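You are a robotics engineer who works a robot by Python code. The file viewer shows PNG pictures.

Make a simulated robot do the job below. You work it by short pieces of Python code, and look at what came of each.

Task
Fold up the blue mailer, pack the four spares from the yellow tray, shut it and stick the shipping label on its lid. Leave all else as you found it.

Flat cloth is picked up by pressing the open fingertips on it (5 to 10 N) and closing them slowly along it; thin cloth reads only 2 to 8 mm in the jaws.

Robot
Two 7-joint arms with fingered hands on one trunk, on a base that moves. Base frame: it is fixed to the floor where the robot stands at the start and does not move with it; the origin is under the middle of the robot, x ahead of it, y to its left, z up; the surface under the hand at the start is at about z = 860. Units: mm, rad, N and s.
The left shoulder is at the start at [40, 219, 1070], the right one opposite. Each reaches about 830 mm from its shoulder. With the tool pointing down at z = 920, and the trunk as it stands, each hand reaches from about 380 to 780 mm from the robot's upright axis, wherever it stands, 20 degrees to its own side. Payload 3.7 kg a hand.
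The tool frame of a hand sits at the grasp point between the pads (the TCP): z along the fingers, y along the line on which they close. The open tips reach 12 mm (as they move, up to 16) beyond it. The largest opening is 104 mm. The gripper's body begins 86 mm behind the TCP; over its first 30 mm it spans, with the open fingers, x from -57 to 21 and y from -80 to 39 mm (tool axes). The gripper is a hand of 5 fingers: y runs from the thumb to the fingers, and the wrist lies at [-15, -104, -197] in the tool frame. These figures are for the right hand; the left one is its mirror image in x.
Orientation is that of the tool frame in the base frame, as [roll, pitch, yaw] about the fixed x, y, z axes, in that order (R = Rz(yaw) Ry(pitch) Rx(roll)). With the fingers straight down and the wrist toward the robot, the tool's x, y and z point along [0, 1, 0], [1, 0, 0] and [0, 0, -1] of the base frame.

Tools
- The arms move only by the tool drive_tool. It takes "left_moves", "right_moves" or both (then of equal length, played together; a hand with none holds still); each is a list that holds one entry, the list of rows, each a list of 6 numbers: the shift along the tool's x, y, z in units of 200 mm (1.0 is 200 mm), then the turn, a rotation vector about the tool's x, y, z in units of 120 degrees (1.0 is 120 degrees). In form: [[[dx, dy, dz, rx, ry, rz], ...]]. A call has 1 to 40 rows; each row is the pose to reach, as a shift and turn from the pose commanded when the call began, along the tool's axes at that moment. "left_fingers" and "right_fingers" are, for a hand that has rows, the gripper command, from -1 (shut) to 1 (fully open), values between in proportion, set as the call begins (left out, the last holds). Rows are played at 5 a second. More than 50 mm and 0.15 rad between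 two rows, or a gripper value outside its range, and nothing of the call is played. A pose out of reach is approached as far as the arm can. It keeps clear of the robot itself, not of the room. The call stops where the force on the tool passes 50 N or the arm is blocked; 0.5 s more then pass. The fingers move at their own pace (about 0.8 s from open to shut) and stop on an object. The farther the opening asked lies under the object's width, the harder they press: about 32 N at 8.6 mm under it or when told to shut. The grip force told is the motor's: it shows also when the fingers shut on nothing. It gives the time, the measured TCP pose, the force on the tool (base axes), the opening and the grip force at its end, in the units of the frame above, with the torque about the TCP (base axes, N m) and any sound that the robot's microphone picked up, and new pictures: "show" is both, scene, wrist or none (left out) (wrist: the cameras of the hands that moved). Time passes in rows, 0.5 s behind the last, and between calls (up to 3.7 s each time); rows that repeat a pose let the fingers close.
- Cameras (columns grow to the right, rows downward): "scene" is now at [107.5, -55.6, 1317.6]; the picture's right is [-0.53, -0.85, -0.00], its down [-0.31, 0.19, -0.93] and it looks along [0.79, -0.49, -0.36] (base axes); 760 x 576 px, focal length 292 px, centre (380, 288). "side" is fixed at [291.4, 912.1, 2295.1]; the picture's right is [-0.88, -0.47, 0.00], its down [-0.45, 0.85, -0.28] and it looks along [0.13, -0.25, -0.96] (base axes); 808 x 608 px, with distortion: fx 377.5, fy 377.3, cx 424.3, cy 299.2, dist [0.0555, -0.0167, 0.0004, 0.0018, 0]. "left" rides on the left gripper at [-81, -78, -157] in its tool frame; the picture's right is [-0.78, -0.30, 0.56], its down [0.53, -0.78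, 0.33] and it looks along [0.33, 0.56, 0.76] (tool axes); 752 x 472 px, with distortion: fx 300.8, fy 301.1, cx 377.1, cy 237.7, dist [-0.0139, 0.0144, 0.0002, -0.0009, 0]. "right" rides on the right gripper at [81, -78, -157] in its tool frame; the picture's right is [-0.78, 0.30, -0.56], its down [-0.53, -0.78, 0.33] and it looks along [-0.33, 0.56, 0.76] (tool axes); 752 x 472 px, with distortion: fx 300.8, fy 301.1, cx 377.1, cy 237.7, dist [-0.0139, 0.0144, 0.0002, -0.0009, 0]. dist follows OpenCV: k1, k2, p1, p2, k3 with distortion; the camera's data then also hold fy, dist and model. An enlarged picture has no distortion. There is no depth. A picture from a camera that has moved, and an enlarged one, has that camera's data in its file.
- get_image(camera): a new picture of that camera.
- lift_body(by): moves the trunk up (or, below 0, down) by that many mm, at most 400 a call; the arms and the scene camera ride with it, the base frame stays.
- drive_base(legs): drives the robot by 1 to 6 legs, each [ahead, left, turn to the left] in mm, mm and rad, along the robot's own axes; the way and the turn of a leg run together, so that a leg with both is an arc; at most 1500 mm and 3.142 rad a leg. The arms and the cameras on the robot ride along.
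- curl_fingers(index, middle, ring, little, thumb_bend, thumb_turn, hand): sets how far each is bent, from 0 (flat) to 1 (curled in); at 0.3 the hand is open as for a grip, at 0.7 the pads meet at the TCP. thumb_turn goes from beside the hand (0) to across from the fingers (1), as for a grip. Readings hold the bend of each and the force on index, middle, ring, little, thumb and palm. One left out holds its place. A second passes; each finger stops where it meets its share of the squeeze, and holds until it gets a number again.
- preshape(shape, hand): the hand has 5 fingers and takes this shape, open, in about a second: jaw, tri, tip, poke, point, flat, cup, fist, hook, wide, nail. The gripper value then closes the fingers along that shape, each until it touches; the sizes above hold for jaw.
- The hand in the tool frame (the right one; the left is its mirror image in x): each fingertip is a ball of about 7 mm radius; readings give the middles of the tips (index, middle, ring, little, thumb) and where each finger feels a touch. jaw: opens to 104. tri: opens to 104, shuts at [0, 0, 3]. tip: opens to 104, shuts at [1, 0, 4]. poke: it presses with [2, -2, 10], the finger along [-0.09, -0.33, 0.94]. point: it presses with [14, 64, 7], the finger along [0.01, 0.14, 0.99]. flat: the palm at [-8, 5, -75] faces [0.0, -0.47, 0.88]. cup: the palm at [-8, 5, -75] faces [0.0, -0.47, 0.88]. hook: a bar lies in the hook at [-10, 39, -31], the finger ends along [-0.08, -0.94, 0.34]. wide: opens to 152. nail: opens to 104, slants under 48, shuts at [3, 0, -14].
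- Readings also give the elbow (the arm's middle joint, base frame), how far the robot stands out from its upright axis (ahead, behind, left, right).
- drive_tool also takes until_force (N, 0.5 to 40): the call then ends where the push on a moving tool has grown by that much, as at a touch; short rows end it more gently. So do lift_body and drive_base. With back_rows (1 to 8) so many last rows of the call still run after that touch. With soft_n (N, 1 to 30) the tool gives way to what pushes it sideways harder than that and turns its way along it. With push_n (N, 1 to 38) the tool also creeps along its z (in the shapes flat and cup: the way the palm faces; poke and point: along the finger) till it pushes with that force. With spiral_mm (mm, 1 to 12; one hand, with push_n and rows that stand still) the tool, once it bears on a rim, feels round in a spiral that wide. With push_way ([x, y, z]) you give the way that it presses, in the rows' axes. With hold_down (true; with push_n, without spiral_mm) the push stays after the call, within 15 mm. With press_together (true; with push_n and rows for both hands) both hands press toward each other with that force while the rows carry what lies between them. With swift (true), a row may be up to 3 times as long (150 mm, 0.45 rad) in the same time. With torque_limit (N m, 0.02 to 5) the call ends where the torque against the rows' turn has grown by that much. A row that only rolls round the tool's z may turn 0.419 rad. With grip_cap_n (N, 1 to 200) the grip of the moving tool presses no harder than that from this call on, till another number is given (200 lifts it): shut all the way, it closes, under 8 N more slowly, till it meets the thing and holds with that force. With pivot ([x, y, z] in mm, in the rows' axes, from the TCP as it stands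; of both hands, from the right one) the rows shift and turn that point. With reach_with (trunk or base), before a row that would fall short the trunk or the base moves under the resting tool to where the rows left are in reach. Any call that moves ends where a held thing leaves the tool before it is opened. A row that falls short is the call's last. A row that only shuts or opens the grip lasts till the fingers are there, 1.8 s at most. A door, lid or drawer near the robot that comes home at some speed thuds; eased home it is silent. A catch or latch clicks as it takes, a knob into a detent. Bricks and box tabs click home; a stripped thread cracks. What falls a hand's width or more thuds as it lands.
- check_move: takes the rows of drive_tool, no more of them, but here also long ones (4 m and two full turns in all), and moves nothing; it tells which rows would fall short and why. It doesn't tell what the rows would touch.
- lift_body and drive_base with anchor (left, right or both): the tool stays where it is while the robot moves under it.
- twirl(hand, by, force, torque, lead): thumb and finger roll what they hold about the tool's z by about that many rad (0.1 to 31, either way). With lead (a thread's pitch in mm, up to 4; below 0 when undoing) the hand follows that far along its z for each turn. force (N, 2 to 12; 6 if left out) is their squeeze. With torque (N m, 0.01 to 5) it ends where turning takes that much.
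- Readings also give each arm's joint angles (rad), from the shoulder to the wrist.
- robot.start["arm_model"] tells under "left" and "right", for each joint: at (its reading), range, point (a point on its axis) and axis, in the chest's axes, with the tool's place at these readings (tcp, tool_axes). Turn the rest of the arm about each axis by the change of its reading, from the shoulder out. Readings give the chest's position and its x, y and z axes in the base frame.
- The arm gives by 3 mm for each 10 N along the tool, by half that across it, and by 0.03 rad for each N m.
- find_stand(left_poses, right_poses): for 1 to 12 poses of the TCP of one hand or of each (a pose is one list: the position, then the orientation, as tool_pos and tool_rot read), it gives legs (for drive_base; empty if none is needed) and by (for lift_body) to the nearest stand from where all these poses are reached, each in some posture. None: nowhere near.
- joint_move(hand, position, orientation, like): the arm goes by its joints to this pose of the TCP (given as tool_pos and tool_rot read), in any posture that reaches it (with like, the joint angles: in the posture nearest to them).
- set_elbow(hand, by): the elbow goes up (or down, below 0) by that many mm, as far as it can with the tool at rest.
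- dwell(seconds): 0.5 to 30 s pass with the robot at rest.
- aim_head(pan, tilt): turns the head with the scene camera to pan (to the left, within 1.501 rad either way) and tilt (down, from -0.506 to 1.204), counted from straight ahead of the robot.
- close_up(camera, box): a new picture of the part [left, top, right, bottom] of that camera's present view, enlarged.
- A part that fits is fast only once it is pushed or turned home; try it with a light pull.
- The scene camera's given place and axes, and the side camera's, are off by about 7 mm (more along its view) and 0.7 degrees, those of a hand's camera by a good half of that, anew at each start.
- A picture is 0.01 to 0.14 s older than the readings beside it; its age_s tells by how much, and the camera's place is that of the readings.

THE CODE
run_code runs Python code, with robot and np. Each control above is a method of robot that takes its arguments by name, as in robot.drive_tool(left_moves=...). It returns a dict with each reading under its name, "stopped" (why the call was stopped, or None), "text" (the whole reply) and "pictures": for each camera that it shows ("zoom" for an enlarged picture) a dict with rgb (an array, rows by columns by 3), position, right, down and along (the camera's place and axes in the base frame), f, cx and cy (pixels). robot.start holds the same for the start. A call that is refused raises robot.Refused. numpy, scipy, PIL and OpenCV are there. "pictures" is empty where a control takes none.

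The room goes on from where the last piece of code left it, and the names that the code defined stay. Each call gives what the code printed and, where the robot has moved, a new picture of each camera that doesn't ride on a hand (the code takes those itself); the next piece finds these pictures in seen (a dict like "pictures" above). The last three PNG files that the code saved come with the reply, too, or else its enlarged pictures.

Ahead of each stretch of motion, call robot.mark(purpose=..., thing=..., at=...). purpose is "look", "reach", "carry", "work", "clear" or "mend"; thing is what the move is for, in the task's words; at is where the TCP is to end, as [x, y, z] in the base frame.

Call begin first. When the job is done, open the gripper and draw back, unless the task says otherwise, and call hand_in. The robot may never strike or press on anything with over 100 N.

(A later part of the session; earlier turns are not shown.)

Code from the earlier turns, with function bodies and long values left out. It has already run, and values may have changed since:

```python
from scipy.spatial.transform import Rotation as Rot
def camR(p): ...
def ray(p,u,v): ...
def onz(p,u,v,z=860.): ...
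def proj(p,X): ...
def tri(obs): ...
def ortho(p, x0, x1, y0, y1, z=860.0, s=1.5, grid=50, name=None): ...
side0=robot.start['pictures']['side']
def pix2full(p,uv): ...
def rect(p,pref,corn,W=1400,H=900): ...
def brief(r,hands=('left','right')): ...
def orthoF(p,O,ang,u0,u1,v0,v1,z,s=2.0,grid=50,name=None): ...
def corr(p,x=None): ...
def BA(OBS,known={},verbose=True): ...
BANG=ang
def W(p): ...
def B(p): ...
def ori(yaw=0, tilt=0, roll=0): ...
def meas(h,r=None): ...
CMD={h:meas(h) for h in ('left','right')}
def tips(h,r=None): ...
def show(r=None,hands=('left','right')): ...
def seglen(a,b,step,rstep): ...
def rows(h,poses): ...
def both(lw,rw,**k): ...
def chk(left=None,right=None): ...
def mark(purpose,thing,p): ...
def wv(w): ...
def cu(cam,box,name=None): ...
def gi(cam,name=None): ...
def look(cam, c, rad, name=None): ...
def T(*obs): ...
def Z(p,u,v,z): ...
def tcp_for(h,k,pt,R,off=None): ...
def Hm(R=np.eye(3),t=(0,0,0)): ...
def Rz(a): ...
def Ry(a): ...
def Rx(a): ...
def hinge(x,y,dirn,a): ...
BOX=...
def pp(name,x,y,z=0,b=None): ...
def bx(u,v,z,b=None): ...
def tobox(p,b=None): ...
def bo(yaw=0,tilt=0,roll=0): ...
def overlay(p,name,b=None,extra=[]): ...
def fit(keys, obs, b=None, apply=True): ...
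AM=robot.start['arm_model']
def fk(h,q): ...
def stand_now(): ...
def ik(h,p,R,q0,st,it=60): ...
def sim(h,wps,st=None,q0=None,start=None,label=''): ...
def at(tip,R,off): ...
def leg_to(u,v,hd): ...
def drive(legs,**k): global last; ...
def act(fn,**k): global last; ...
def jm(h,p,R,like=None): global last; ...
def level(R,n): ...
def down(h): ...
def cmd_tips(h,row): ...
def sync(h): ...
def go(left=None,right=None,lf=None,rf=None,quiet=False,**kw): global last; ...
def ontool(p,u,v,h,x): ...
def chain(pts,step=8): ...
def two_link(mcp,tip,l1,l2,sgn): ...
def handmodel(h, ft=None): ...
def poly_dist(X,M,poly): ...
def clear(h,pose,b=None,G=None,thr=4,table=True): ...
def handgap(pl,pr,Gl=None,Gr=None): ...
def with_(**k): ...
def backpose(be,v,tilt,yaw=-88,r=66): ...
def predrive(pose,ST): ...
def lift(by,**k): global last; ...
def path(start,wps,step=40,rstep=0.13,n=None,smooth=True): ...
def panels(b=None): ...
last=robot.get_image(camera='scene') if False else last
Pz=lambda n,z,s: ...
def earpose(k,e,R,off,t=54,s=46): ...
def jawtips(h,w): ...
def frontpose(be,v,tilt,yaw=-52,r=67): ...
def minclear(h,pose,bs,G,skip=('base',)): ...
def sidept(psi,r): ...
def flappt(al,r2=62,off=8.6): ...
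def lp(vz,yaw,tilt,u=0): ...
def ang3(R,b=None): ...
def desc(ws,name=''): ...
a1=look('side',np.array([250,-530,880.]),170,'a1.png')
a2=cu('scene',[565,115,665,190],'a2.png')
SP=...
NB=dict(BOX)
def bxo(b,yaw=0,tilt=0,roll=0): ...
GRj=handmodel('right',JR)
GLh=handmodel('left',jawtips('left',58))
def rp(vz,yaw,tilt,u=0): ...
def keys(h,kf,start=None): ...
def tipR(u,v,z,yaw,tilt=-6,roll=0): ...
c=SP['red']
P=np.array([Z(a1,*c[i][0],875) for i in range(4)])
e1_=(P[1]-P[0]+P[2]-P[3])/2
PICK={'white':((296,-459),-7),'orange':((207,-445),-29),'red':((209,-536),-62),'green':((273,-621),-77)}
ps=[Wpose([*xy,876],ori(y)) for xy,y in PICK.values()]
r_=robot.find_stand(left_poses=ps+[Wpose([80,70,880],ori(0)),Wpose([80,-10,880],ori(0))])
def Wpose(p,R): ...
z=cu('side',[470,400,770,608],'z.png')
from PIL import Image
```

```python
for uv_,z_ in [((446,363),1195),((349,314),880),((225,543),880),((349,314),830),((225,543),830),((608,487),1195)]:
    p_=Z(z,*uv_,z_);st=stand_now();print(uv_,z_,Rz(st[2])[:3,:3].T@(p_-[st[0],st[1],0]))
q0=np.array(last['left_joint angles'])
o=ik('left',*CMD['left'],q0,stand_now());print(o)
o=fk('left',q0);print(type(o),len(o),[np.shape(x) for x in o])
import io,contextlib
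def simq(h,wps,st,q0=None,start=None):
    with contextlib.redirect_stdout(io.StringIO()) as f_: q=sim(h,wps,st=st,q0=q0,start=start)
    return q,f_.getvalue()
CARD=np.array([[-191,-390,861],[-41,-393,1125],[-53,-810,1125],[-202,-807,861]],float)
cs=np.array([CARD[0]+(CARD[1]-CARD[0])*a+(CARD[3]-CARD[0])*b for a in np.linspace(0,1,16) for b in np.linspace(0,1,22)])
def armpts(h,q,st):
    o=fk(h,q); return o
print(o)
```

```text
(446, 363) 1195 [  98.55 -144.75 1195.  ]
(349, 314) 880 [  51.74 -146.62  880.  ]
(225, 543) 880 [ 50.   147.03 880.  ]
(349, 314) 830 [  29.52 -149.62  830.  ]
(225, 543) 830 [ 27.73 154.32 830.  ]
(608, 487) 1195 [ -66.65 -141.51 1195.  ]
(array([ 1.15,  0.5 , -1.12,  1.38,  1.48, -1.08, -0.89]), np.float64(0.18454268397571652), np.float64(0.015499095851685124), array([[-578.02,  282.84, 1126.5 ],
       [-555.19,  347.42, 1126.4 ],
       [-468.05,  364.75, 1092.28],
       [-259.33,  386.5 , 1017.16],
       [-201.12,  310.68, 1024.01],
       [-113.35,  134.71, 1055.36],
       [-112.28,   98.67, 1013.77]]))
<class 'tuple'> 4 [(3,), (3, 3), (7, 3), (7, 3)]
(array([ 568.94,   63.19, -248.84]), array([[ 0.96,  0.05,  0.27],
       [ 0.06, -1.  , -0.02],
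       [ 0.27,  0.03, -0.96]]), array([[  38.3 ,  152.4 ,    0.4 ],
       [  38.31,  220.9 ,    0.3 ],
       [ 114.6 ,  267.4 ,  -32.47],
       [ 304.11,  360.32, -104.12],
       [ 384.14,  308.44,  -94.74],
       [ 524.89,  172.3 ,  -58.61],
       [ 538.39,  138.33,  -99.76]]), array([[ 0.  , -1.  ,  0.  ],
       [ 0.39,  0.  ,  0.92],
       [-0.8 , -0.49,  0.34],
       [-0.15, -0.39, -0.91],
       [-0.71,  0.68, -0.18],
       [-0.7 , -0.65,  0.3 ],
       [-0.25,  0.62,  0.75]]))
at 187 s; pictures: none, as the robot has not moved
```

```python
RG={h:np.array(AM[h]['range']) for h in('left','right')}
def track(h,wps,st,q0,start):
    q=np.array(q0);out=[];cur=start
    for w_ in wps:
        worst=0
        for p_,R_ in path(cur,[w_],step=70,rstep=0.3):
            q,e1_,e2_,J=ik(h,p_,R_,q,st,25);worst=max(worst,e1_)
        cur=w_
        seg=np.concatenate([J[i]+(J[i+1]-J[i])*np.linspace(0,1,7)[:,None] for i in(1,2,3,4,5)])
        dc=np.linalg.norm(seg[:,None]-cs[None],axis=2).min()
        mg=np.minimum(q-RG[h][:,0],RG[h][:,1]-q)
        out.append(dict(q=q.copy(),err=e1_,worst=worst,card=dc,mg=mg.min(),j=int(mg.argmin())+1,J=J))
    return out
PK={'white':(np.array([296,-459,876.]),ori(-7)),'orange':(np.array([207,-445,876.]),ori(-29)),'red':(np.array([205,-535,876.]),ori(-57)),'green':(np.array([273,-621,876.]),ori(-77,0,8))}
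def home(st): 
    R_=Rz(st[2])[:3,:3]; return (np.array([st[0],st[1],st[3]-249])+R_@[569,63,0],R_@fk('left',q0)[1])
for st in [(-400,-250,-40,1200),(-400,-290,-45,1200),(-400,-260,-55,1200),(-400,-230,-70,1200),(-400,-290,-45,1140),(-400,-260,-55,1140)]:
    for bc in [(80,30),(130,-20)]:
        wps=[(np.array([150,-300,1000.]),ori(-30))]+list(PK.values())+[(np.array([150,-300,1020.]),ori(-30)),(np.array([bc[0],bc[1]-40,880.]),ori(0)),(np.array([bc[0],bc[1]+40,880.]),ori(0)),(np.array([bc[0],bc[1]+40,990.]),ori(0))]
        o=track('left',wps,st,q0,home(st))
        print(st,bc,' | '.join('%.0f c%.0f m%.2f/%d'%(x['err'],x['card'],x['mg'],x['j']) for x in o[1:5]+o[6:]))
```

```text
(-400, -250, -40, 1200) (80, 30) 0 c206 m0.75/6 | 0 c172 m0.77/6 | 0 c187 m0.92/2 | 35 c78 m0.02/4 | 943 c350 m0.02/4 | 926 c350 m0.02/4 | 920 c350 m0.02/4
(-400, -250, -40, 1200) (130, -20) 0 c206 m0.75/6 | 0 c172 m0.77/6 | 0 c187 m0.92/2 | 35 c78 m0.02/4 | 694 c202 m0.02/4 | 1049 c350 m0.02/4 | 1036 c350 m0.02/4
(-400, -290, -45, 1200) (80, 30) 0 c215 m0.70/6 | 0 c172 m0.77/4 | 0 c194 m1.03/6 | 0 c134 m0.58/4 | 0 c300 m0.20/4 | 0 c300 m0.15/2 | 41 c300 m0.02/2
(-400, -290, -45, 1200) (130, -20) 0 c215 m0.70/6 | 0 c172 m0.77/4 | 0 c194 m1.03/6 | 0 c134 m0.58/4 | 0 c300 m0.25/4 | 0 c300 m0.33/2 | 0 c300 m0.05/2
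(-400, -260, -55, 1200) (80, 30) 0 c222 m0.68/6 | 0 c172 m0.70/4 | 0 c199 m0.99/4 | 0 c159 m0.77/4 | 0 c286 m0.02/2 | 0 c286 m0.02/2 | 117 c286 m0.02/2
(-400, -260, -55, 1200) (130, -20) 0 c222 m0.68/6 | 0 c172 m0.70/4 | 0 c199 m0.99/4 | 0 c159 m0.77/4 | 0 c286 m0.19/4 | 0 c286 m0.14/2 | 45 c286 m0.02/2
(-400, -230, -70, 1200) (80, 30) 0 c229 m0.78/6 | 0 c172 m0.58/4 | 0 c204 m0.85/4 | 0 c172 m1.02/4 | 0 c257 m0.02/2 | 40 c257 m0.02/2 | 0 c257 m0.02/2
(-400, -230, -70, 1200) (130, -20) 0 c229 m0.78/6 | 0 c172 m0.58/4 | 0 c204 m0.85/4 | 0 c172 m1.02/4 | 0 c257 m0.02/2 | 0 c257 m0.02/2 | 138 c257 m0.02/2
(-400, -290, -45, 1140) (80, 30) 0 c221 m0.59/6 | 0 c172 m0.68/6 | 0 c199 m0.90/6 | 0 c152 m0.70/4 | 0 c282 m0.06/2 | 1 c282 m0.02/2 | 3 c235 m0.02/2
(-400, -290, -45, 1140) (130, -20) 0 c221 m0.59/6 | 0 c172 m0.68/6 | 0 c199 m0.90/6 | 0 c152 m0.70/4 | 0 c282 m0.17/4 | 0 c282 m0.17/2 | 0 c282 m0.02/2
(-400, -260, -55, 1140) (80, 30) 0 c228 m0.56/6 | 0 c172 m0.63/4 | 0 c203 m0.89/6 | 0 c171 m0.87/4 | 2 c269 m0.02/2 | 28 c269 m0.02/2 | 0 c262 m0.02/2
(-400, -260, -55, 1140) (130, -20) 0 c228 m0.56/6 | 0 c172 m0.63/4 | 0 c203 m0.89/6 | 0 c171 m0.87/4 | 0 c269 m0.10/2 | 2 c269 m0.02/2 | 131 c269 m0.02/2
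at 187 s; pictures: none, as the robot has not moved
```

```python
for st in [(-400,-320,-30,1180),(-410,-330,-35,1180),(-400,-350,-25,1180),(-400,-300,-38,1180)]:
    wps=[(np.array([150,-300,1000.]),ori(-30))]+[PK[k] for k in('white','orange','red')]+[(PK['green'][0],ori(-77,3,14)),(np.array([150,-300,1020.]),ori(-25))]
    o=track('left',wps,st,q0,home(st));print(st,' | '.join('%.0f c%.0f m%.2f/%d'%(x['err'],x['card'],x['mg'],x['j']) for x in o[1:5]))
    for bc in [(100,60,-10,20),(120,20,-10,15),(140,40,-5,10),(100,0,0,0)]:
        b_=dict(BOX);b_.update(u=bc[0],v=bc[1],th=bc[2])
        w2_=[(bx(0,-35,15,b_),bxo(b_,bc[3])),(bx(0,35,15,b_),bxo(b_,bc[3])),(bx(0,35,125,b_),bxo(b_,bc[3]))]
        o2=track('left',w2_,st,o[0]['q'],wps[0])
        print('    ',bc,' | '.join('%.0f m%.2f/%d'%(x['err'],x['mg'],x['j']) for x in o2),o2[1]['q'],o2[1]['J'][3])
```

```text
(-400, -320, -30, 1180) 0 c198 m0.75/6 | 0 c171 m0.78/6 | 0 c182 m0.87/2 | 0 c78 m0.21/4
     (100, 60, -10, 20) 0 m0.33/4 | 0 m0.47/2 | 0 m0.12/2 [ 0.7   2.1  -1.53  1.99  0.61 -0.36  1.52] [-193.14  143.96 1289.09]
     (120, 20, -10, 15) 0 m0.33/4 | 0 m0.51/4 | 0 m0.17/2 [ 0.65  2.03 -1.42  2.01  0.66 -0.41  1.44] [-173.03  142.23 1279.77]
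     (140, 40, -5, 10) 0 m0.44/4 | 0 m0.55/2 | 0 m0.18/2 [ 0.63  2.01 -1.4   1.9   0.8  -0.34  1.3 ] [-166.33  141.09 1277.24]
     (100, 0, 0, 0) 0 m0.27/4 | 0 m0.41/4 | 0 m0.12/2 [ 0.68  2.07 -1.48  2.11  0.53 -0.39  1.49] [-185.88  143.4  1286.09]
(-410, -330, -35, 1180) 0 c201 m0.73/6 | 0 c171 m0.80/6 | 0 c184 m1.01/6 | 0 c123 m0.59/4
     (100, 60, -10, 20) 0 m0.36/4 | 0 m0.39/2 | 0 m0.09/2 [ 0.79  2.18 -1.69  1.94  0.62 -0.27  1.49] [-193.51  120.19 1293.3 ]
     (120, 20, -10, 15) 0 m0.36/4 | 0 m0.45/2 | 0 m0.11/2 [ 0.74  2.12 -1.58  1.96  0.64 -0.31  1.45] [-172.31  116.86 1288.81]
     (140, 40, -5, 10) 0 m0.47/4 | 0 m0.47/2 | 0 m0.11/2 [ 0.69  2.09 -1.56  1.86  0.8  -0.24  1.32] [-161.41  113.87 1288.14]
     (100, 0, 0, 0) 0 m0.30/4 | 0 m0.40/2 | 0 m0.07/2 [ 0.79  2.16 -1.64  2.06  0.52 -0.3   1.48] [-188.92  119.55 1292.48]
(-400, -350, -25, 1180) 0 c189 m0.78/6 | 0 c169 m0.81/6 | 0 c175 m0.82/2 | 0 c51 m0.10/4
     (100, 60, -10, 20) 0 m0.41/4 | 0 m0.55/2 | 0 m0.19/2 [ 0.63  2.02 -1.4   1.89  0.81 -0.33  1.29] [-207.99  129.6  1277.92]
     (120, 20, -10, 15) 0 m0.41/4 | 0 m0.60/4 | 0 m0.33/2 [ 0.61  1.95 -1.31  1.91  0.85 -0.39  1.2 ] [-192.39  129.94 1264.49]
     (140, 40, -5, 10) 0 m0.53/4 | 0 m0.64/2 | 0 m0.40/2 [ 0.59  1.93 -1.28  1.81  1.03 -0.35  1.01] [-185.25  129.27 1259.68]
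     (100, 0, 0, 0) 0 m0.35/4 | 0 m0.50/4 | 0 m0.15/2 [ 0.63  2.   -1.37  2.02  0.73 -0.36  1.26] [-204.73  130.09 1274.18]
(-400, -300, -38, 1180) 0 c209 m0.70/6 | 0 c172 m0.76/6 | 0 c190 m1.00/6 | 0 c138 m0.60/4
     (100, 60, -10, 20) 0 m0.26/4 | 0 m0.32/2 | 0 m0.03/2 [ 0.84  2.24 -1.76  2.05  0.46 -0.34  1.65] [-182.42  140.74 1299.04]
     (120, 20, -10, 15) 0 m0.26/4 | 0 m0.39/2 | 0 m0.07/2 [ 0.78  2.17 -1.65  2.07  0.48 -0.38  1.63] [-157.37  136.62 1295.5 ]
     (140, 40, -5, 10) 0 m0.37/4 | 0 m0.41/2 | 0 m0.09/2 [ 0.76  2.15 -1.64  1.97  0.59 -0.3   1.52] [-150.89  135.77 1293.09]
     (100, 0, 0, 0) 0 m0.20/4 | 0 m0.35/4 | 0 m0.02/2 [ 0.81  2.22 -1.7   2.17  0.36 -0.37  1.65] [-172.48  138.95 1298.67]
at 187 s; pictures: none, as the robot has not moved
```

```python
def virt(pose,ST):
    p_,R_=predrive(pose,ST); return (p_+[0,0,stand_now()[3]-ST[3]-(p_[2]-pose[0][2])],R_)
def vchk(h,wps,ST,step=90):
    ws=path(CMD[h],[virt(w_,ST) for w_ in wps],step=step,rstep=0.45,smooth=False)
    print(len(ws),end=' rows: ')
    r_=robot.check_move(**{h+'_moves':rows(h,ws) if False else None}) if False else None
    return ws
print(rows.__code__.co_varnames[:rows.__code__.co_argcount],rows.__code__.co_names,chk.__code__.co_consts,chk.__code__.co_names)
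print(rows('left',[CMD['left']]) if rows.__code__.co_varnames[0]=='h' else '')
```

```text
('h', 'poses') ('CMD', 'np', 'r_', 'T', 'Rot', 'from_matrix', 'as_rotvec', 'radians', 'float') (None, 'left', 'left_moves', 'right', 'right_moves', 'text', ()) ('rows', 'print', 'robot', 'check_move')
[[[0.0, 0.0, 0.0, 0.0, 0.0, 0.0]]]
at 187 s; pictures: none, as the robot has not moved
```

```python
def vchk(h,wps,ST,step=110):
    ws=path(CMD[h],[virt(w_,ST) for w_ in wps],step=step,rstep=0.5,smooth=False)
    t_=robot.check_move(**{h+'_moves':rows(h,ws)})['text']
    print(len(ws),'rows:',t_.split('\n'+h+' fingertips')[0][:500])
STp=(-405,-325,-35,1180)
for bc in [(100,60,-10,20),(100,40,-10,10),(60,60,-10,10)]:
    b_=dict(BOX);b_.update(u=bc[0],v=bc[1],th=bc[2])
    wps=[(np.array([150,-330,1020.]),ori(-40)),(PK['green'][0],ori(-77,3,12)),(np.array([150,-300,1020.]),ori(-25)),(bx(0,35,125,b_),bxo(b_,bc[3])),(bx(0,35,15,b_),bxo(b_,bc[3])),(bx(0,-35,15,b_),bxo(b_,bc[3]))]
    print(bc,end=' ');vchk('left',wps,STp)
```

```text
(100, 60, -10, 20) 15 rows: every row is in reach
(100, 40, -10, 10) 15 rows: every row is in reach
(60, 60, -10, 10) 15 rows: every row is in reach
at 187 s; pictures: scene, side
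```

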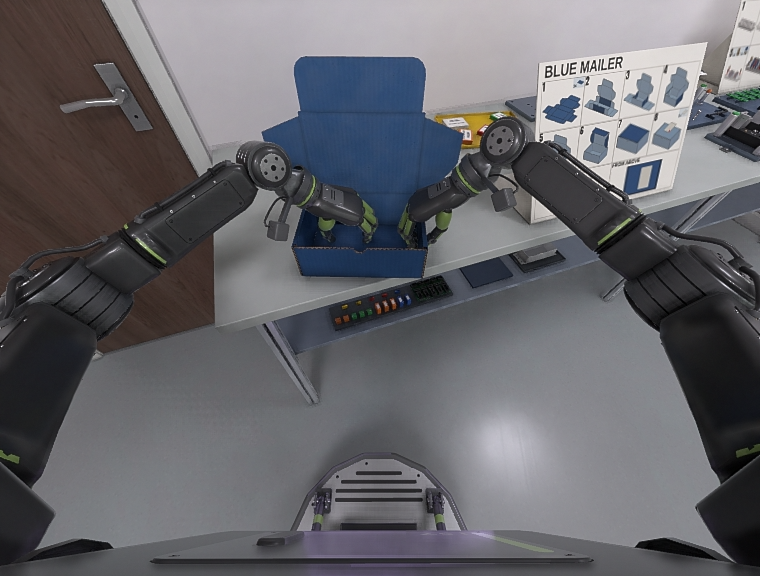

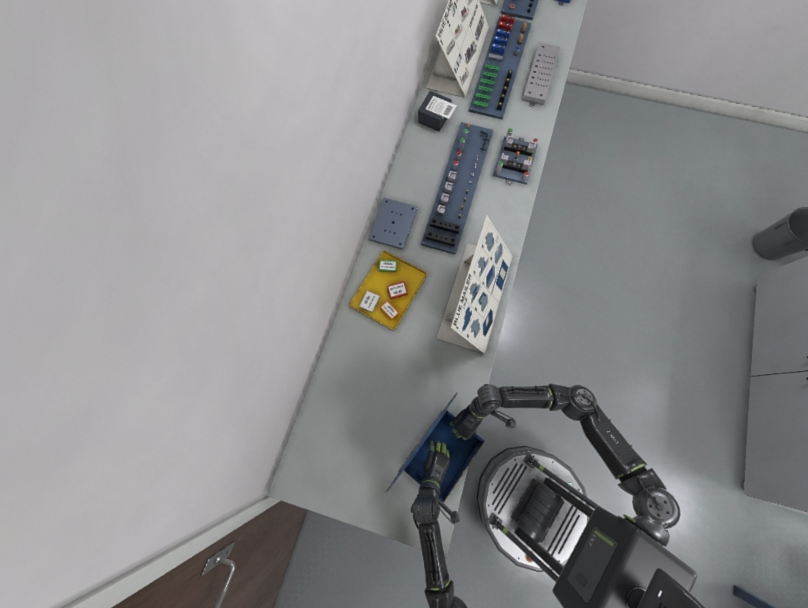

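```python
def rob(x,y,z,yaw=0,tilt=0,roll=0,st=None):
    st=st or stand_now();R_=Rz(st[2])[:3,:3]
    return (np.array([st[0],st[1],0])+R_@[x,y,z],R_@ori(yaw,tilt,roll))
LT=rob(420,255,985,5)
lw=keys('left',[(2,(bx(14,40,45),bo(-85,0,15))),(4,(bx(4,44,112),bo(-78,0,12))),(9,(bx(-70,130,128),bo(-40,0,5))),(15,LT)])
pr_,Rr_=CMD['right']
rw=keys('right',[(3,(pr_,Rr_)),(6,(pr_+[0,0,5],Rr_)),(15,(pr_+[0,0,5],Rr_))])
print([minclear('left',w_,[panels()],GLh)[0] for w_ in lw]);print([handgap(a_,b_,GLh,GRj)[0] for a_,b_ in zip(lw,rw)])
chk(lw,rw)
mark('clear','floor of the mailer',LT[0])
go(left=lw,right=rw)
relR=tobox(meas('right')[0]);print(relR)
NB=dict(BOX);NB.update(u=90,v=50,th=-8)
mark('carry','blue mailer: slide it onto the bench, near the tray',bx(*relR,NB))
drive([leg_to(-460,89,-6.3)])
BOX.update(NB)
s=cu('scene',[240,40,540,290],'s.png'); sd=look('side',bx(0,0,40),220,'sd.png')
```

```text
!! step too long left 38.7 0.152
[8.7, 10.0, 20.4, 33.9, 34.0, 32.3, 34.4, 40.5, 36.5, 35.8, 42.2, 55.1, 71.5, 90.4, 110.6]
[36, 38, 53, 65, 75, 92, 115, 141, 164, 185, 207, 229, 251, 273, 296]
every row is in reach
left fingertips at the last pose, as now bent (base frame): [[104.0, 1254.0, 981.0], [105.0, 1270.0, 981.0], [107.0, 1286.0, 985.0], [111.0, 1301.0, 997.0], [35.0, 1265.0, 982.0]]
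right fingertips at the last pose, as now bent (base frame): [[136.0, 916.0, 892.0], [153.0, 914.0, 892.0], [169.0, 911.0, 895.0], [184.0, 911.0, 906.0], [138.0, 897.0, 894.0]]
Traceback (most recent call last):
  File "code128", line 11, in <module>
    go(left=lw,right=rw)
    ~~^^^^^^^^^^^^^^^^^^
  File "code39", line 13, in go
    last=robot.drive_tool(**kw)
Refused: row 8 steps farther than a row can; nothing moved
at 187 s; pictures: scene, side
```

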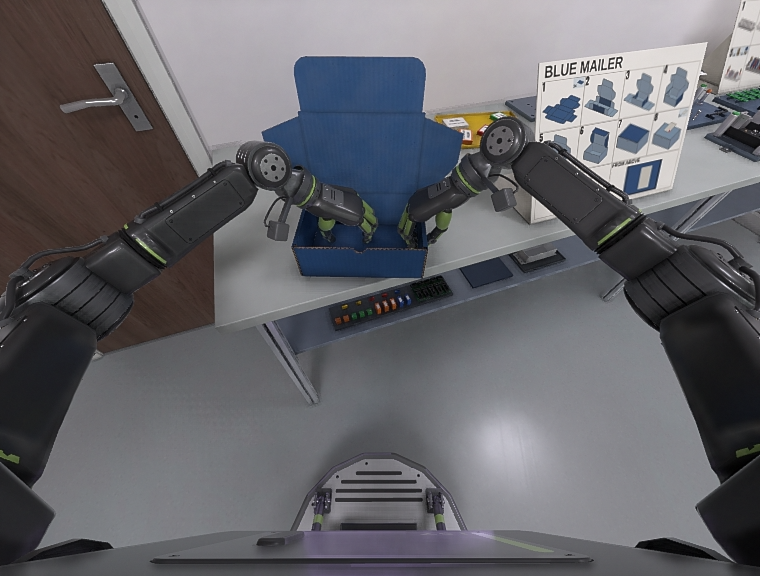

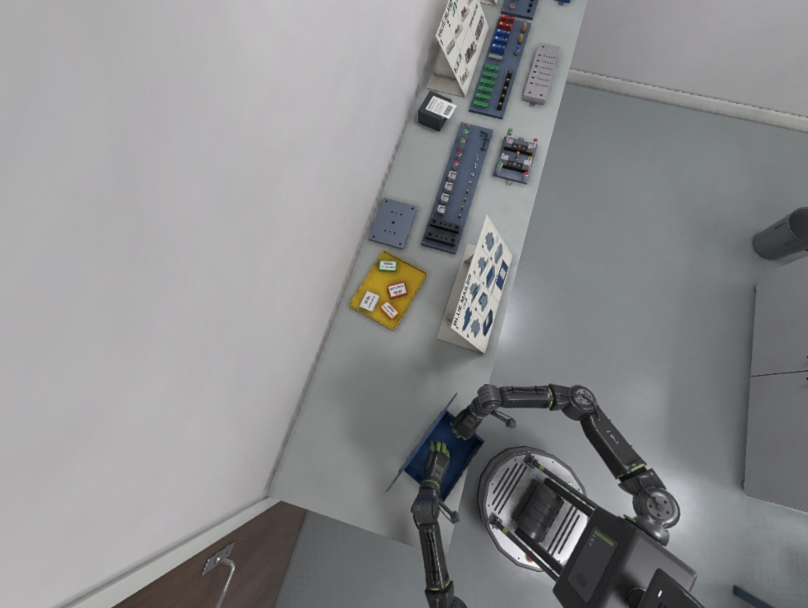

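```python
lw=keys('left',[(2,(bx(14,40,45),bo(-85,0,15))),(4,(bx(4,44,112),bo(-78,0,12))),(10,(bx(-70,130,128),bo(-38,0,5))),(16,LT)])
rw=keys('right',[(3,(pr_,Rr_)),(6,(pr_+[0,0,5],Rr_)),(16,(pr_+[0,0,5],Rr_))])
mark('clear','floor of the mailer',LT[0])
go(left=lw,right=rw)
relR=tobox(meas('right')[0]);print(relR)
NB=dict(BOX);NB.update(u=90,v=50,th=-8)
mark('carry','blue mailer: slide it onto the bench, near the tray',bx(*relR,NB))
drive([leg_to(-460,89,-6.3)])
BOX.update(NB)
s=cu('scene',[240,40,540,290],'s.png'); sd=look('side',bx(0,0,40),220,'sd.png')
```

```text
t 191.2 stopped: None chest z 1127.7 []
  left p [-183.77  253.25  986.2 ] err [0.38 0.26 1.32] 0.2 F [ 0.06 -0.22  0.3 ] w 58.0 elbow [-335.13  566.97 1095.2 ] ff [0.0, 0.0, 0.0, 0.0, 0.1, 0.0]
     q [1.265, 1.18, -0.993, 2.314, 1.084, -1.597, 1.108]
  right p [-190.52 -114.8   891.4 ] err [-0.24  0.09 -2.74] 0.3 F [ 0.28  0.35 -0.5 ] w 14.3 elbow [-494.79 -288.77 1036.9 ] ff [13.5, 6.8, 3.2, 0.0, 23.7, 0.0]
     q [1.215, 0.504, -1.065, 1.29, 1.665, -1.363, -0.88]
  TEXT: left joints allow a turn about the tool's z of: [3.84, -1.92] | right joints allow a turn about the tool's z of: [3.84, -1.047]
[ -11.37 -115.1    28.6 ]
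stand [-464.8   89.1   -5.7 1128.3]
t 193.6 stopped: None chest z 1128.3 []
  left p [-15.83 301.83 986.  ] err [0.21 1.11 0.22] 0.1 F [0.31 0.04 0.1 ] w 58.0 elbow [-233.71  573.1  1098.5 ] ff [0.1, 0.0, 0.0, 0.1, 0.0, 0.0]
     q [1.265, 1.18, -0.993, 2.316, 1.084, -1.597, 1.108]
  right p [ 66.55 -56.29 893.5 ] err [ 0.42 -0.23  0.48] 0.1 F [ 0.36  0.23 -0.8 ] w 14.2 elbow [-188.86 -299.87 1035.7 ] ff [13.6, 7.5, 3.1, 0.0, 24.1, 0.0]
     q [1.216, 0.504, -1.065, 1.292, 1.665, -1.365, -0.878]
at 194 s; pictures: scene, side, s.png, sd.png
```

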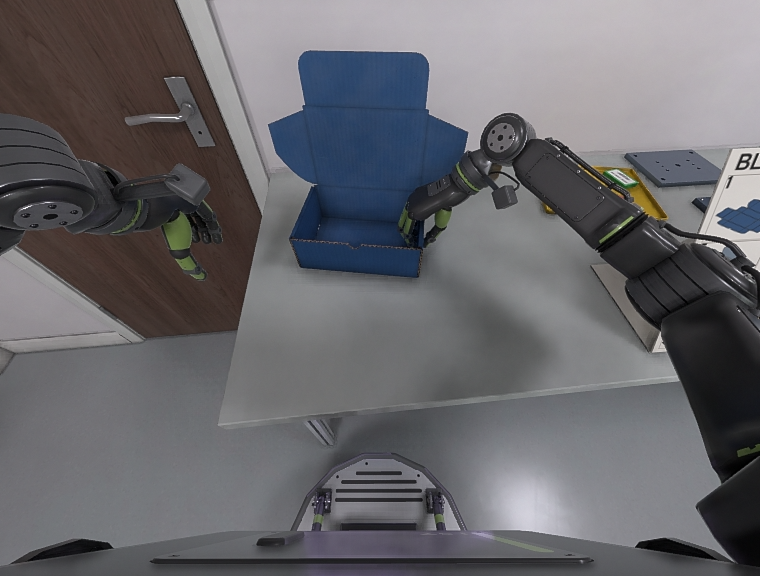

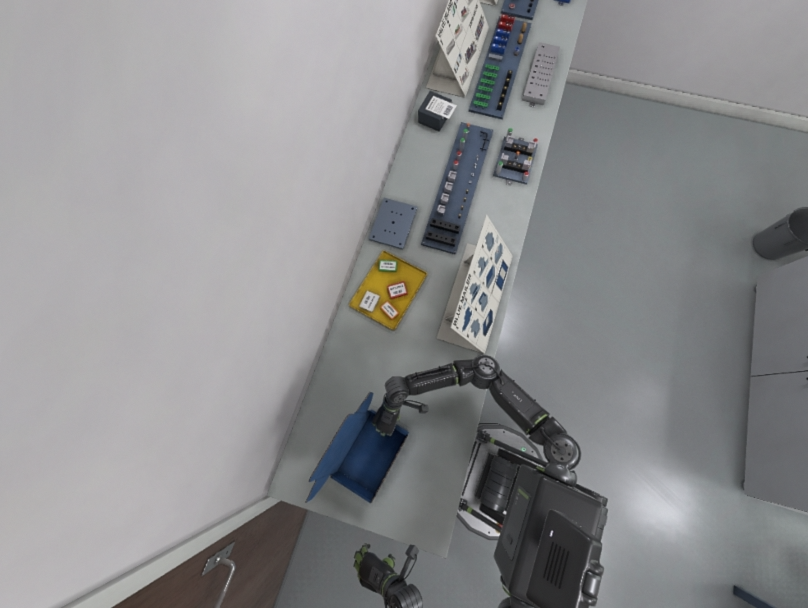

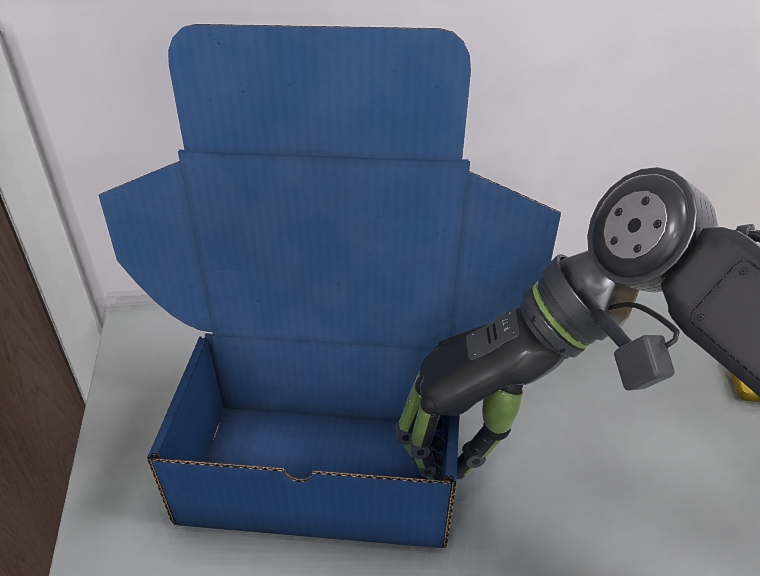

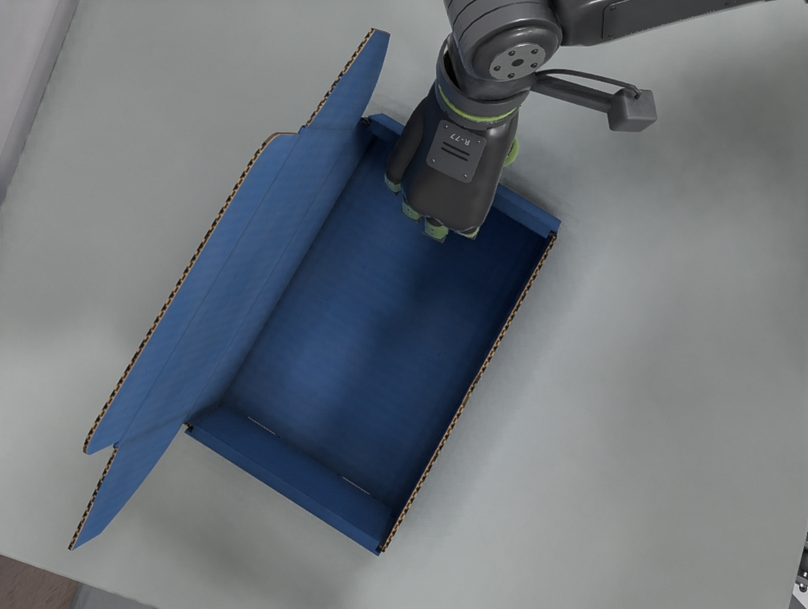

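```python
pr_,Rr_=CMD['right']
mark('clear','right side wall of the mailer',pr_+[0,0,-4])
go(right=[(pr_+[0,0,-3],Rr_),(pr_+[0,0,-4],Rr_),(pr_+[0,0,-4],Rr_),(pr_+[0,0,-4],Rr_)],rf=wv(52))
print(last['right_fingertips'])
s=cu('scene',[280,170,460,290],'s.png'); sd=look('side',bx(0,0,40),220,'sd.png'); l=gi('left','l.png')
```

```text
t 194.8 stopped: None chest z 1128.3 []
  right p [ 66.11 -56.92 888.7 ] err [-0.38 -0.53 -0.56] 0.2 F [-0.18 -0.37  0.1 ] w 50.7 elbow [-192.29 -297.21 1035.1 ] ff [0.0, 0.0, 0.0, 0.0, 0.0, 0.0]
     q [1.208, 0.506, -1.065, 1.292, 1.662, -1.358, -0.883]
  TEXT: right joints allow a turn about the tool's z of: [3.84, -1.047]
[[6.3, 33.7, 4.2], [-10.5, 33.0, 3.8], [-26.4, 33.7, -0.1], [-42.3, 34.8, -11.9], [-0.3, -34.0, 3.0]]
at 195 s; pictures: scene, side, s.png, sd.png, l.png
```

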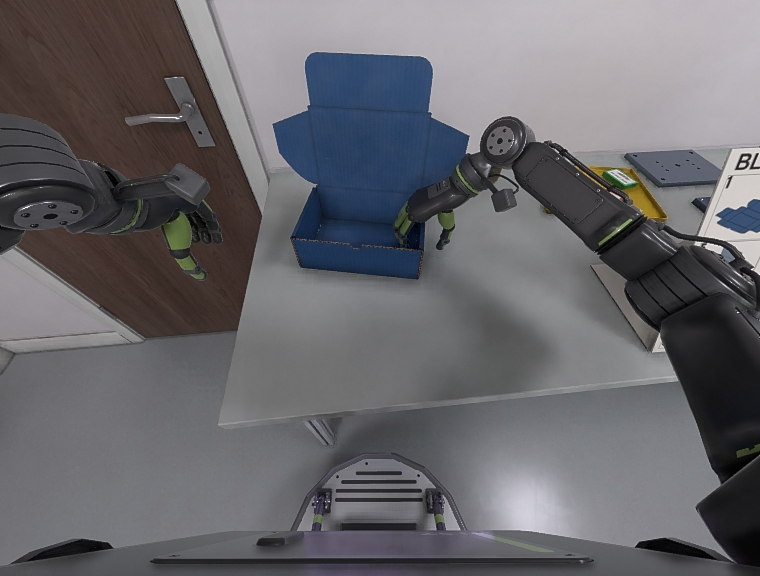

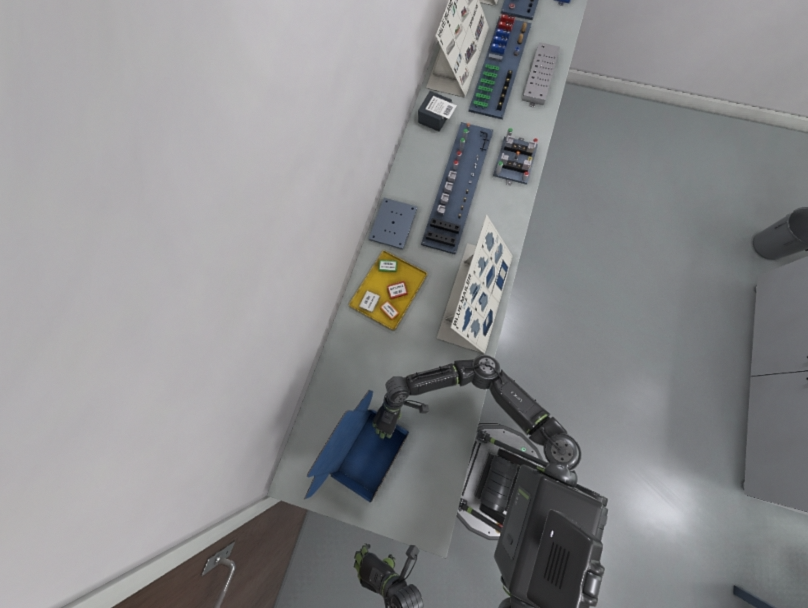

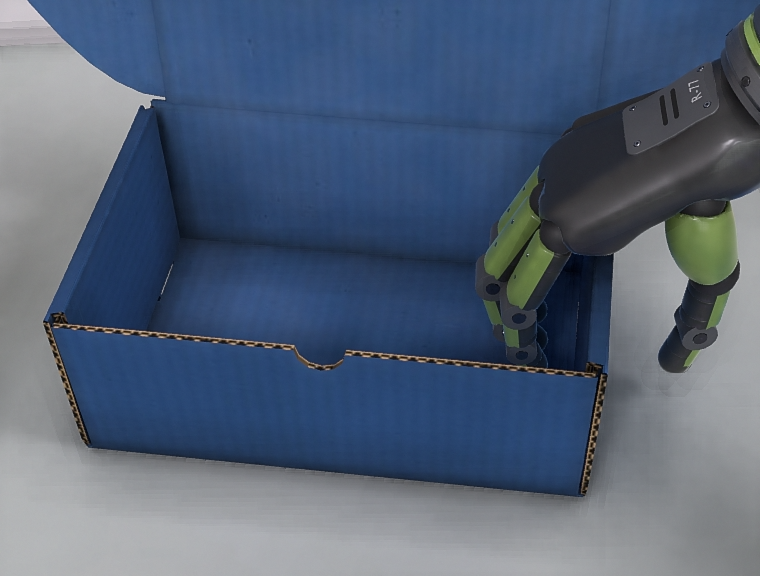

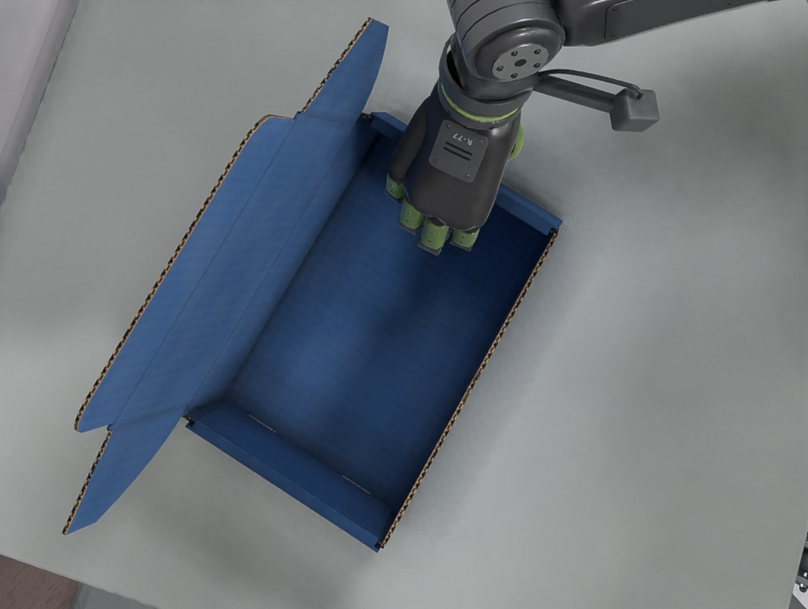

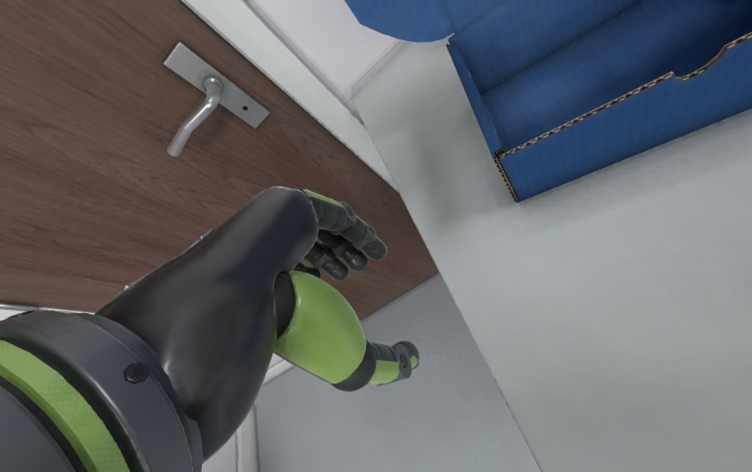

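```python
BOX.update(front=88,back=86,lid=0)
ob=[(sd,382,546,'front',79,-115.5),(sd,555,232,'front',79,115.5),(s,52,324,'front',79,-115.5),(s,601,376,'front',79,115.5),(l,498,158,'front',79,-115.5),(s,164,99,'lid',0,107.4),(l,447,38,'lid',0,107.4),(sd,370,19,'dR',71,118),(sd,65,532,'dL',71,-118),(sd,296,114,'lid',150.5,-107.4),(sd,108,429,'lid',150.5,107.4),(s,89,447,'sL',0,77.5,-1.4),(s,584,495,'sR',0,-77.5,-1.4)]
print(pp('sL',0,77.5),pp('sR',0,-77.5))
fit(['u','v','th','front','back','lid','dL','dR'],ob)
overlay(sd,'o2.png');overlay(gi('scene'),'o1.png')
RP=rob(255,-330,1000,85)
rw=keys('right',[(2,(bx(-12,-113,72),bo(90))),(4,(bx(-30,-120,118),bo(90))),(13,RP)])
print([minclear('right',w_,[panels()],GRj)[0] for w_ in rw]);chk(None,rw)
o=track('right',rw[::3],stand_now(),last['right_joint angles'],CMD['right'])
for x in o: print(round(x['card']),x['mg'].round(2),x['j'],x['J'][3],x['J'][5])
```

```text
[ 29.68 177.64 861.4 ] [ -3.17 -56.07 861.4 ]
{'u': 104.3, 'v': 61.3, 'th': -12.9, 'front': 88.6, 'back': 79.8, 'lid': 6.6, 'dL': 1.8, 'dR': 2.7} res mm [0.45 1.14 1.49 2.26 1.04 1.62 6.97 1.63 1.69 0.39 1.45 1.91 0.88]
!! step too long right 63.8 0.065
[24.9, 25.6, 29.2, 36.5, 35.4, 34.2, 37.3, 51.8, 78.4, 118.2, 166.5, 220.4, 280.4]
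every row is in reach
right fingertips at the last pose, as now bent (base frame): [[110.0, 776.0, 996.0], [126.0, 775.0, 996.0], [143.0, 775.0, 1000.0], [158.0, 777.0, 1012.0], [118.0, 708.0, 997.0]]
128 0.65 6 [-188.44 -294.16 1046.8 ] [  61.87 -154.36 1109.35]
130 0.58 6 [-189.05 -306.69 1075.65] [  39.73 -154.14 1178.09]
122 0.56 6 [-228.75 -353.6  1072.66] [ -19.17 -184.63 1189.42]
157 0.51 4 [-330.95 -422.42 1081.63] [-115.47 -258.98 1195.49]
197 0.34 4 [-535.37 -431.1  1187.16] [-248.54 -370.01 1197.26]
at 195 s; pictures: scene, side, o2.png, o1.png
```

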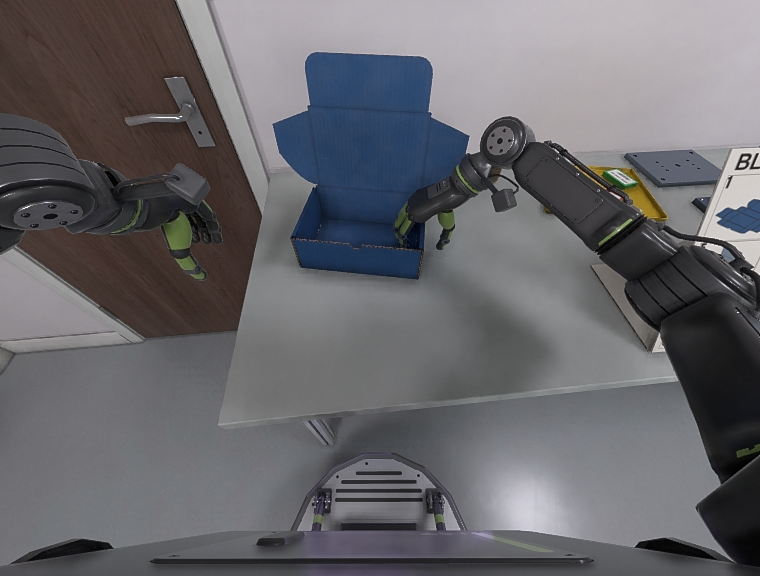

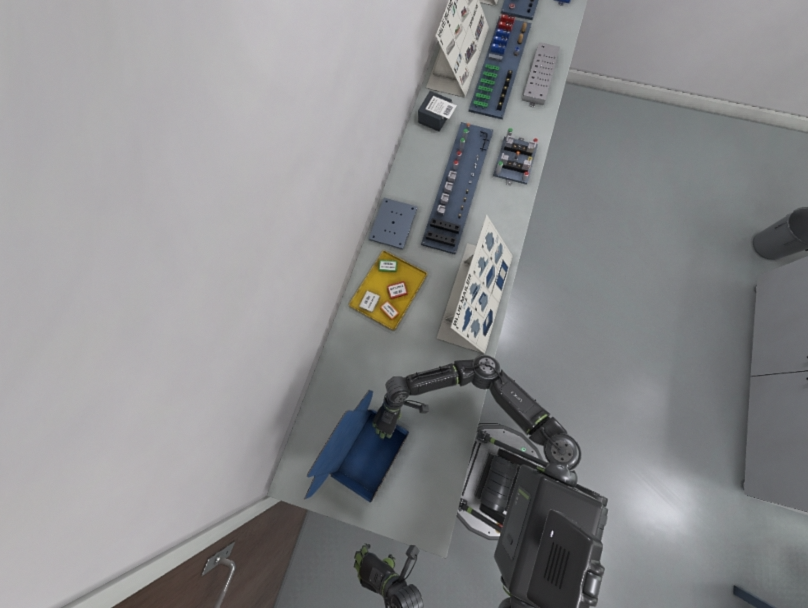

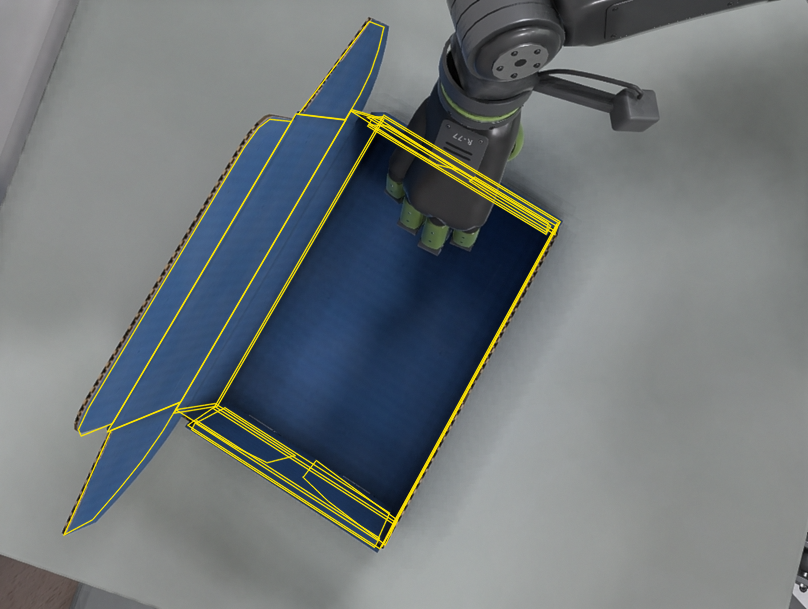

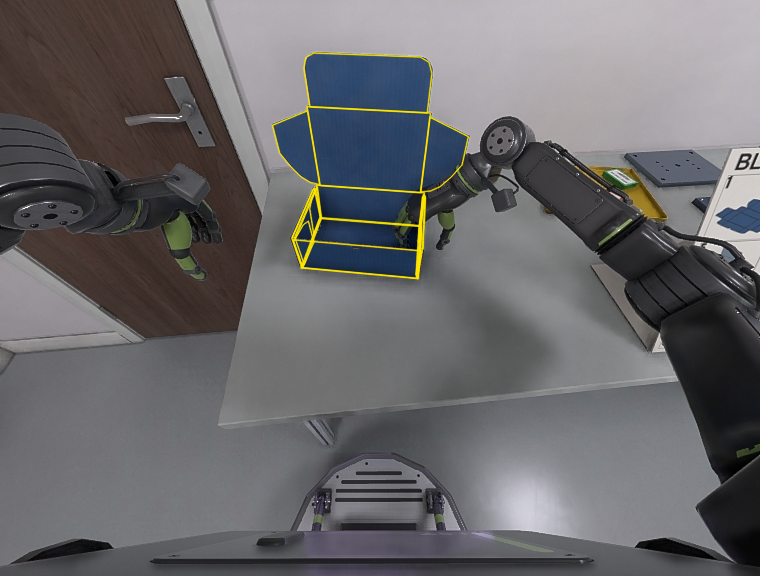

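```python
BOX.update(back=84.5,lid=0.5)
rw=keys('right',[(2,(bx(-12,-113,72),bo(90))),(4,(bx(-30,-120,118),bo(90))),(10,(RP[0]*0.55+bx(-30,-120,125)*0.45,bo(91))),(15,RP)])
mark('clear','right side wall of the mailer',RP[0])
go(right=rw)
def hand_pts(h,pose,G):
    S=np.concatenate(list(G.values()));return S[:,:3]@pose[1].T+pose[0],S[:,3]
def drivesim(legs,dz=0,n=12,G=None):
    st=np.array(stand_now()[:3]);st0=st.copy();res=[]
    arms={}
    for h in('left','right'):
        J=ik(h,*CMD[h],np.array(last[h+'_joint angles']),stand_now(),10)[3]
        seg=np.concatenate([J[i]+(J[i+1]-J[i])*np.linspace(0,1,6)[:,None] for i in(1,2,3,4,5)])
        X,r_=hand_pts(h,CMD[h],handmodel(h));arms[h]=(np.r_[X,seg],np.r_[r_,np.full(len(seg),60.)])
    Pn=panels()
    for lg in legs:
        for i in range(n):
            a=np.radians(st[2])+lg[2]/n/2
            st[:2]+=np.array([[np.cos(a),-np.sin(a)],[np.sin(a),np.cos(a)]])@np.array(lg[:2])/n;st[2]+=np.degrees(lg[2])/n
            Rr=Rz(st[2]-st0[2])[:3,:3];row=[st.round(0).tolist()]
            for h,(X,r_) in arms.items():
                Y=(X-[st0[0],st0[1],0])@Rr.T+[st[0],st[1],dz]
                dc=(np.linalg.norm(Y[:,None]-cs[None],axis=2).min(1)-r_).min()
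                db=min((poly_dist((Y-M[:3,3])@M[:3,:3],poly)-r_).min() for M,poly in Pn.values())
                row.append('%s card %.0f box %.0f'%(h,dc,db))
            res.append(row)
    return res
STp=(-405,-325,-35,1180)
lg=leg_to(*STp[:3]);print(lg)
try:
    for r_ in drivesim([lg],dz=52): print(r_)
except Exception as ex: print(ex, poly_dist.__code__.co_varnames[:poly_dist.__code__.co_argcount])
```

```text
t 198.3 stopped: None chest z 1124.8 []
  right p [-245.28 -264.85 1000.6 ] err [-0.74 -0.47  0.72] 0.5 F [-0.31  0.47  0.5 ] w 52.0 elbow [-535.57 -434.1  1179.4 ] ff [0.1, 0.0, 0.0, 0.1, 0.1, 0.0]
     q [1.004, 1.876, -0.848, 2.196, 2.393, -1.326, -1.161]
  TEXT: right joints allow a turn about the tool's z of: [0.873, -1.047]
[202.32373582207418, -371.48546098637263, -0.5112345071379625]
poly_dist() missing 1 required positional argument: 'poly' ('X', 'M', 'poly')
at 198 s; pictures: scene, side
```

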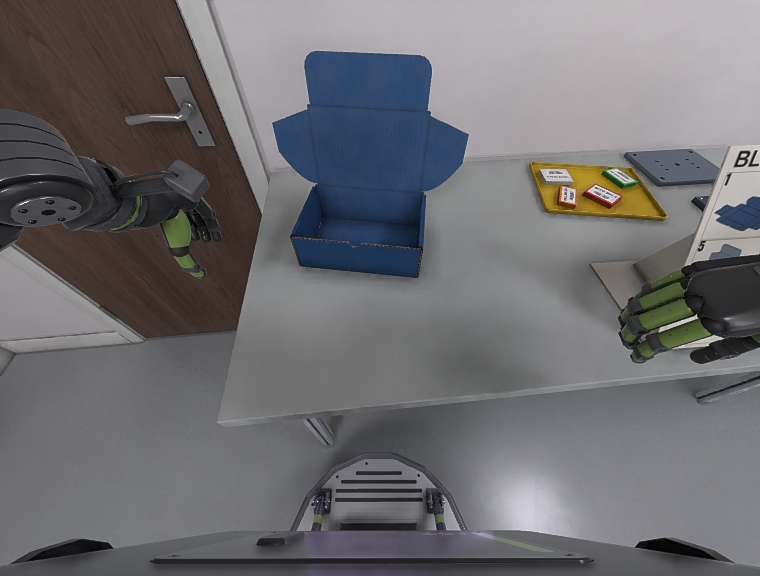

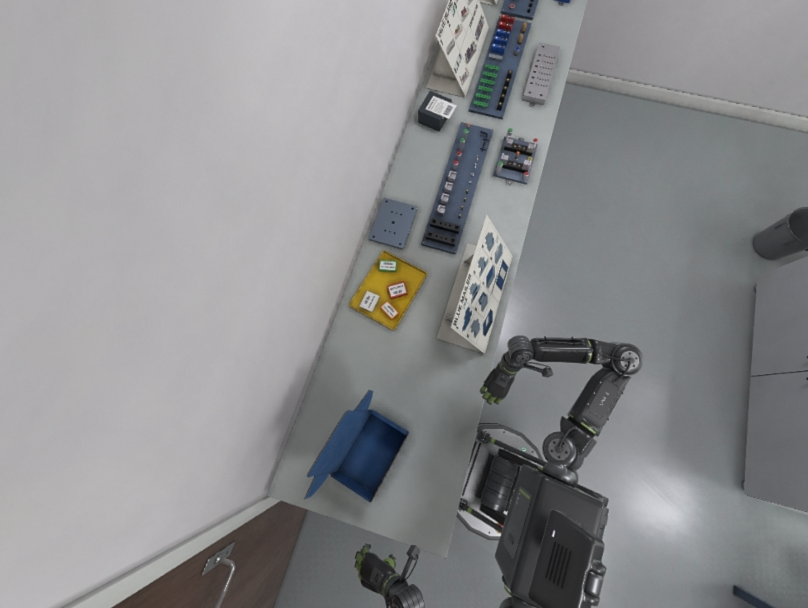

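```python
s=gi('scene')
print('feet',Z(s,700,403,0),Z(s,331,446,0))
def drivesim(legs,dz=0,n=12):
    st=np.array(stand_now()[:3]);st0=st.copy();res=[]
    arms={}
    for h in('left','right'):
        J=ik(h,*CMD[h],np.array(last[h+'_joint angles']),stand_now(),10)[3]
        seg=np.concatenate([J[i]+(J[i+1]-J[i])*np.linspace(0,1,6)[:,None] for i in(1,2,3,4,5)])
        X,r_=hand_pts(h,CMD[h],handmodel(h));arms[h]=(np.r_[X,seg],np.r_[r_,np.full(len(seg),60.)])
    Pn=panels()
    for lg in legs:
        for i in range(n):
            a=np.radians(st[2])+lg[2]/n/2
            st[:2]+=np.array([[np.cos(a),-np.sin(a)],[np.sin(a),np.cos(a)]])@np.array(lg[:2])/n;st[2]+=np.degrees(lg[2])/n
            Rr=Rz(st[2]-st0[2])[:3,:3];row=[st.round(0).tolist()]
            for h,(X,r_) in arms.items():
                Y=(X-[st0[0],st0[1],0])@Rr.T+[st[0],st[1],dz]
                dc=(np.linalg.norm(Y[:,None]-cs[None],axis=2).min(1)-r_).min()
                db=min((poly_dist(Y,M,poly)-r_).min() for M,poly in Pn.values())
                row.append('%s card %.0f box %.0f'%(h,dc,db))
            res.append(row)
    return res
for r_ in drivesim([lg],dz=55): print(r_)
a3=cu('scene',[520,140,680,240],'a3.png');s2=cu('scene',[255,110,485,290],'s2.png')
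```

```text
feet [ -134.72 -1334.09     0.  ] [-134.57  249.69    0.  ]
[[-452.0, 56.0, -8.0], 'left card 544 box 98', 'right card 147 box 332']
[[-440.0, 23.0, -11.0], 'left card 495 box 86', 'right card 122 box 365']
[[-430.0, -11.0, -13.0], 'left card 445 box 91', 'right card 110 box 400']
[[-421.0, -45.0, -15.0], 'left card 396 box 87', 'right card 113 box 438']
[[-414.0, -79.0, -18.0], 'left card 346 box 62', 'right card 119 box 476']
[[-408.0, -114.0, -20.0], 'left card 297 box 40', 'right card 128 box 515']
[[-404.0, -149.0, -23.0], 'left card 248 box 18', 'right card 137 box 548']
[[-401.0, -184.0, -25.0], 'left card 200 box 3', 'right card 148 box 571']
[[-400.0, -219.0, -28.0], 'left card 154 box 26', 'right card 161 box 596']
[[-400.0, -255.0, -30.0], 'left card 111 box 83', 'right card 175 box 622']
[[-402.0, -290.0, -33.0], 'left card 76 box 94', 'right card 191 box 649']
[[-405.0, -325.0, -35.0], 'left card 60 box 87', 'right card 208 box 678']
at 198 s; pictures: a3.png, s2.png
```

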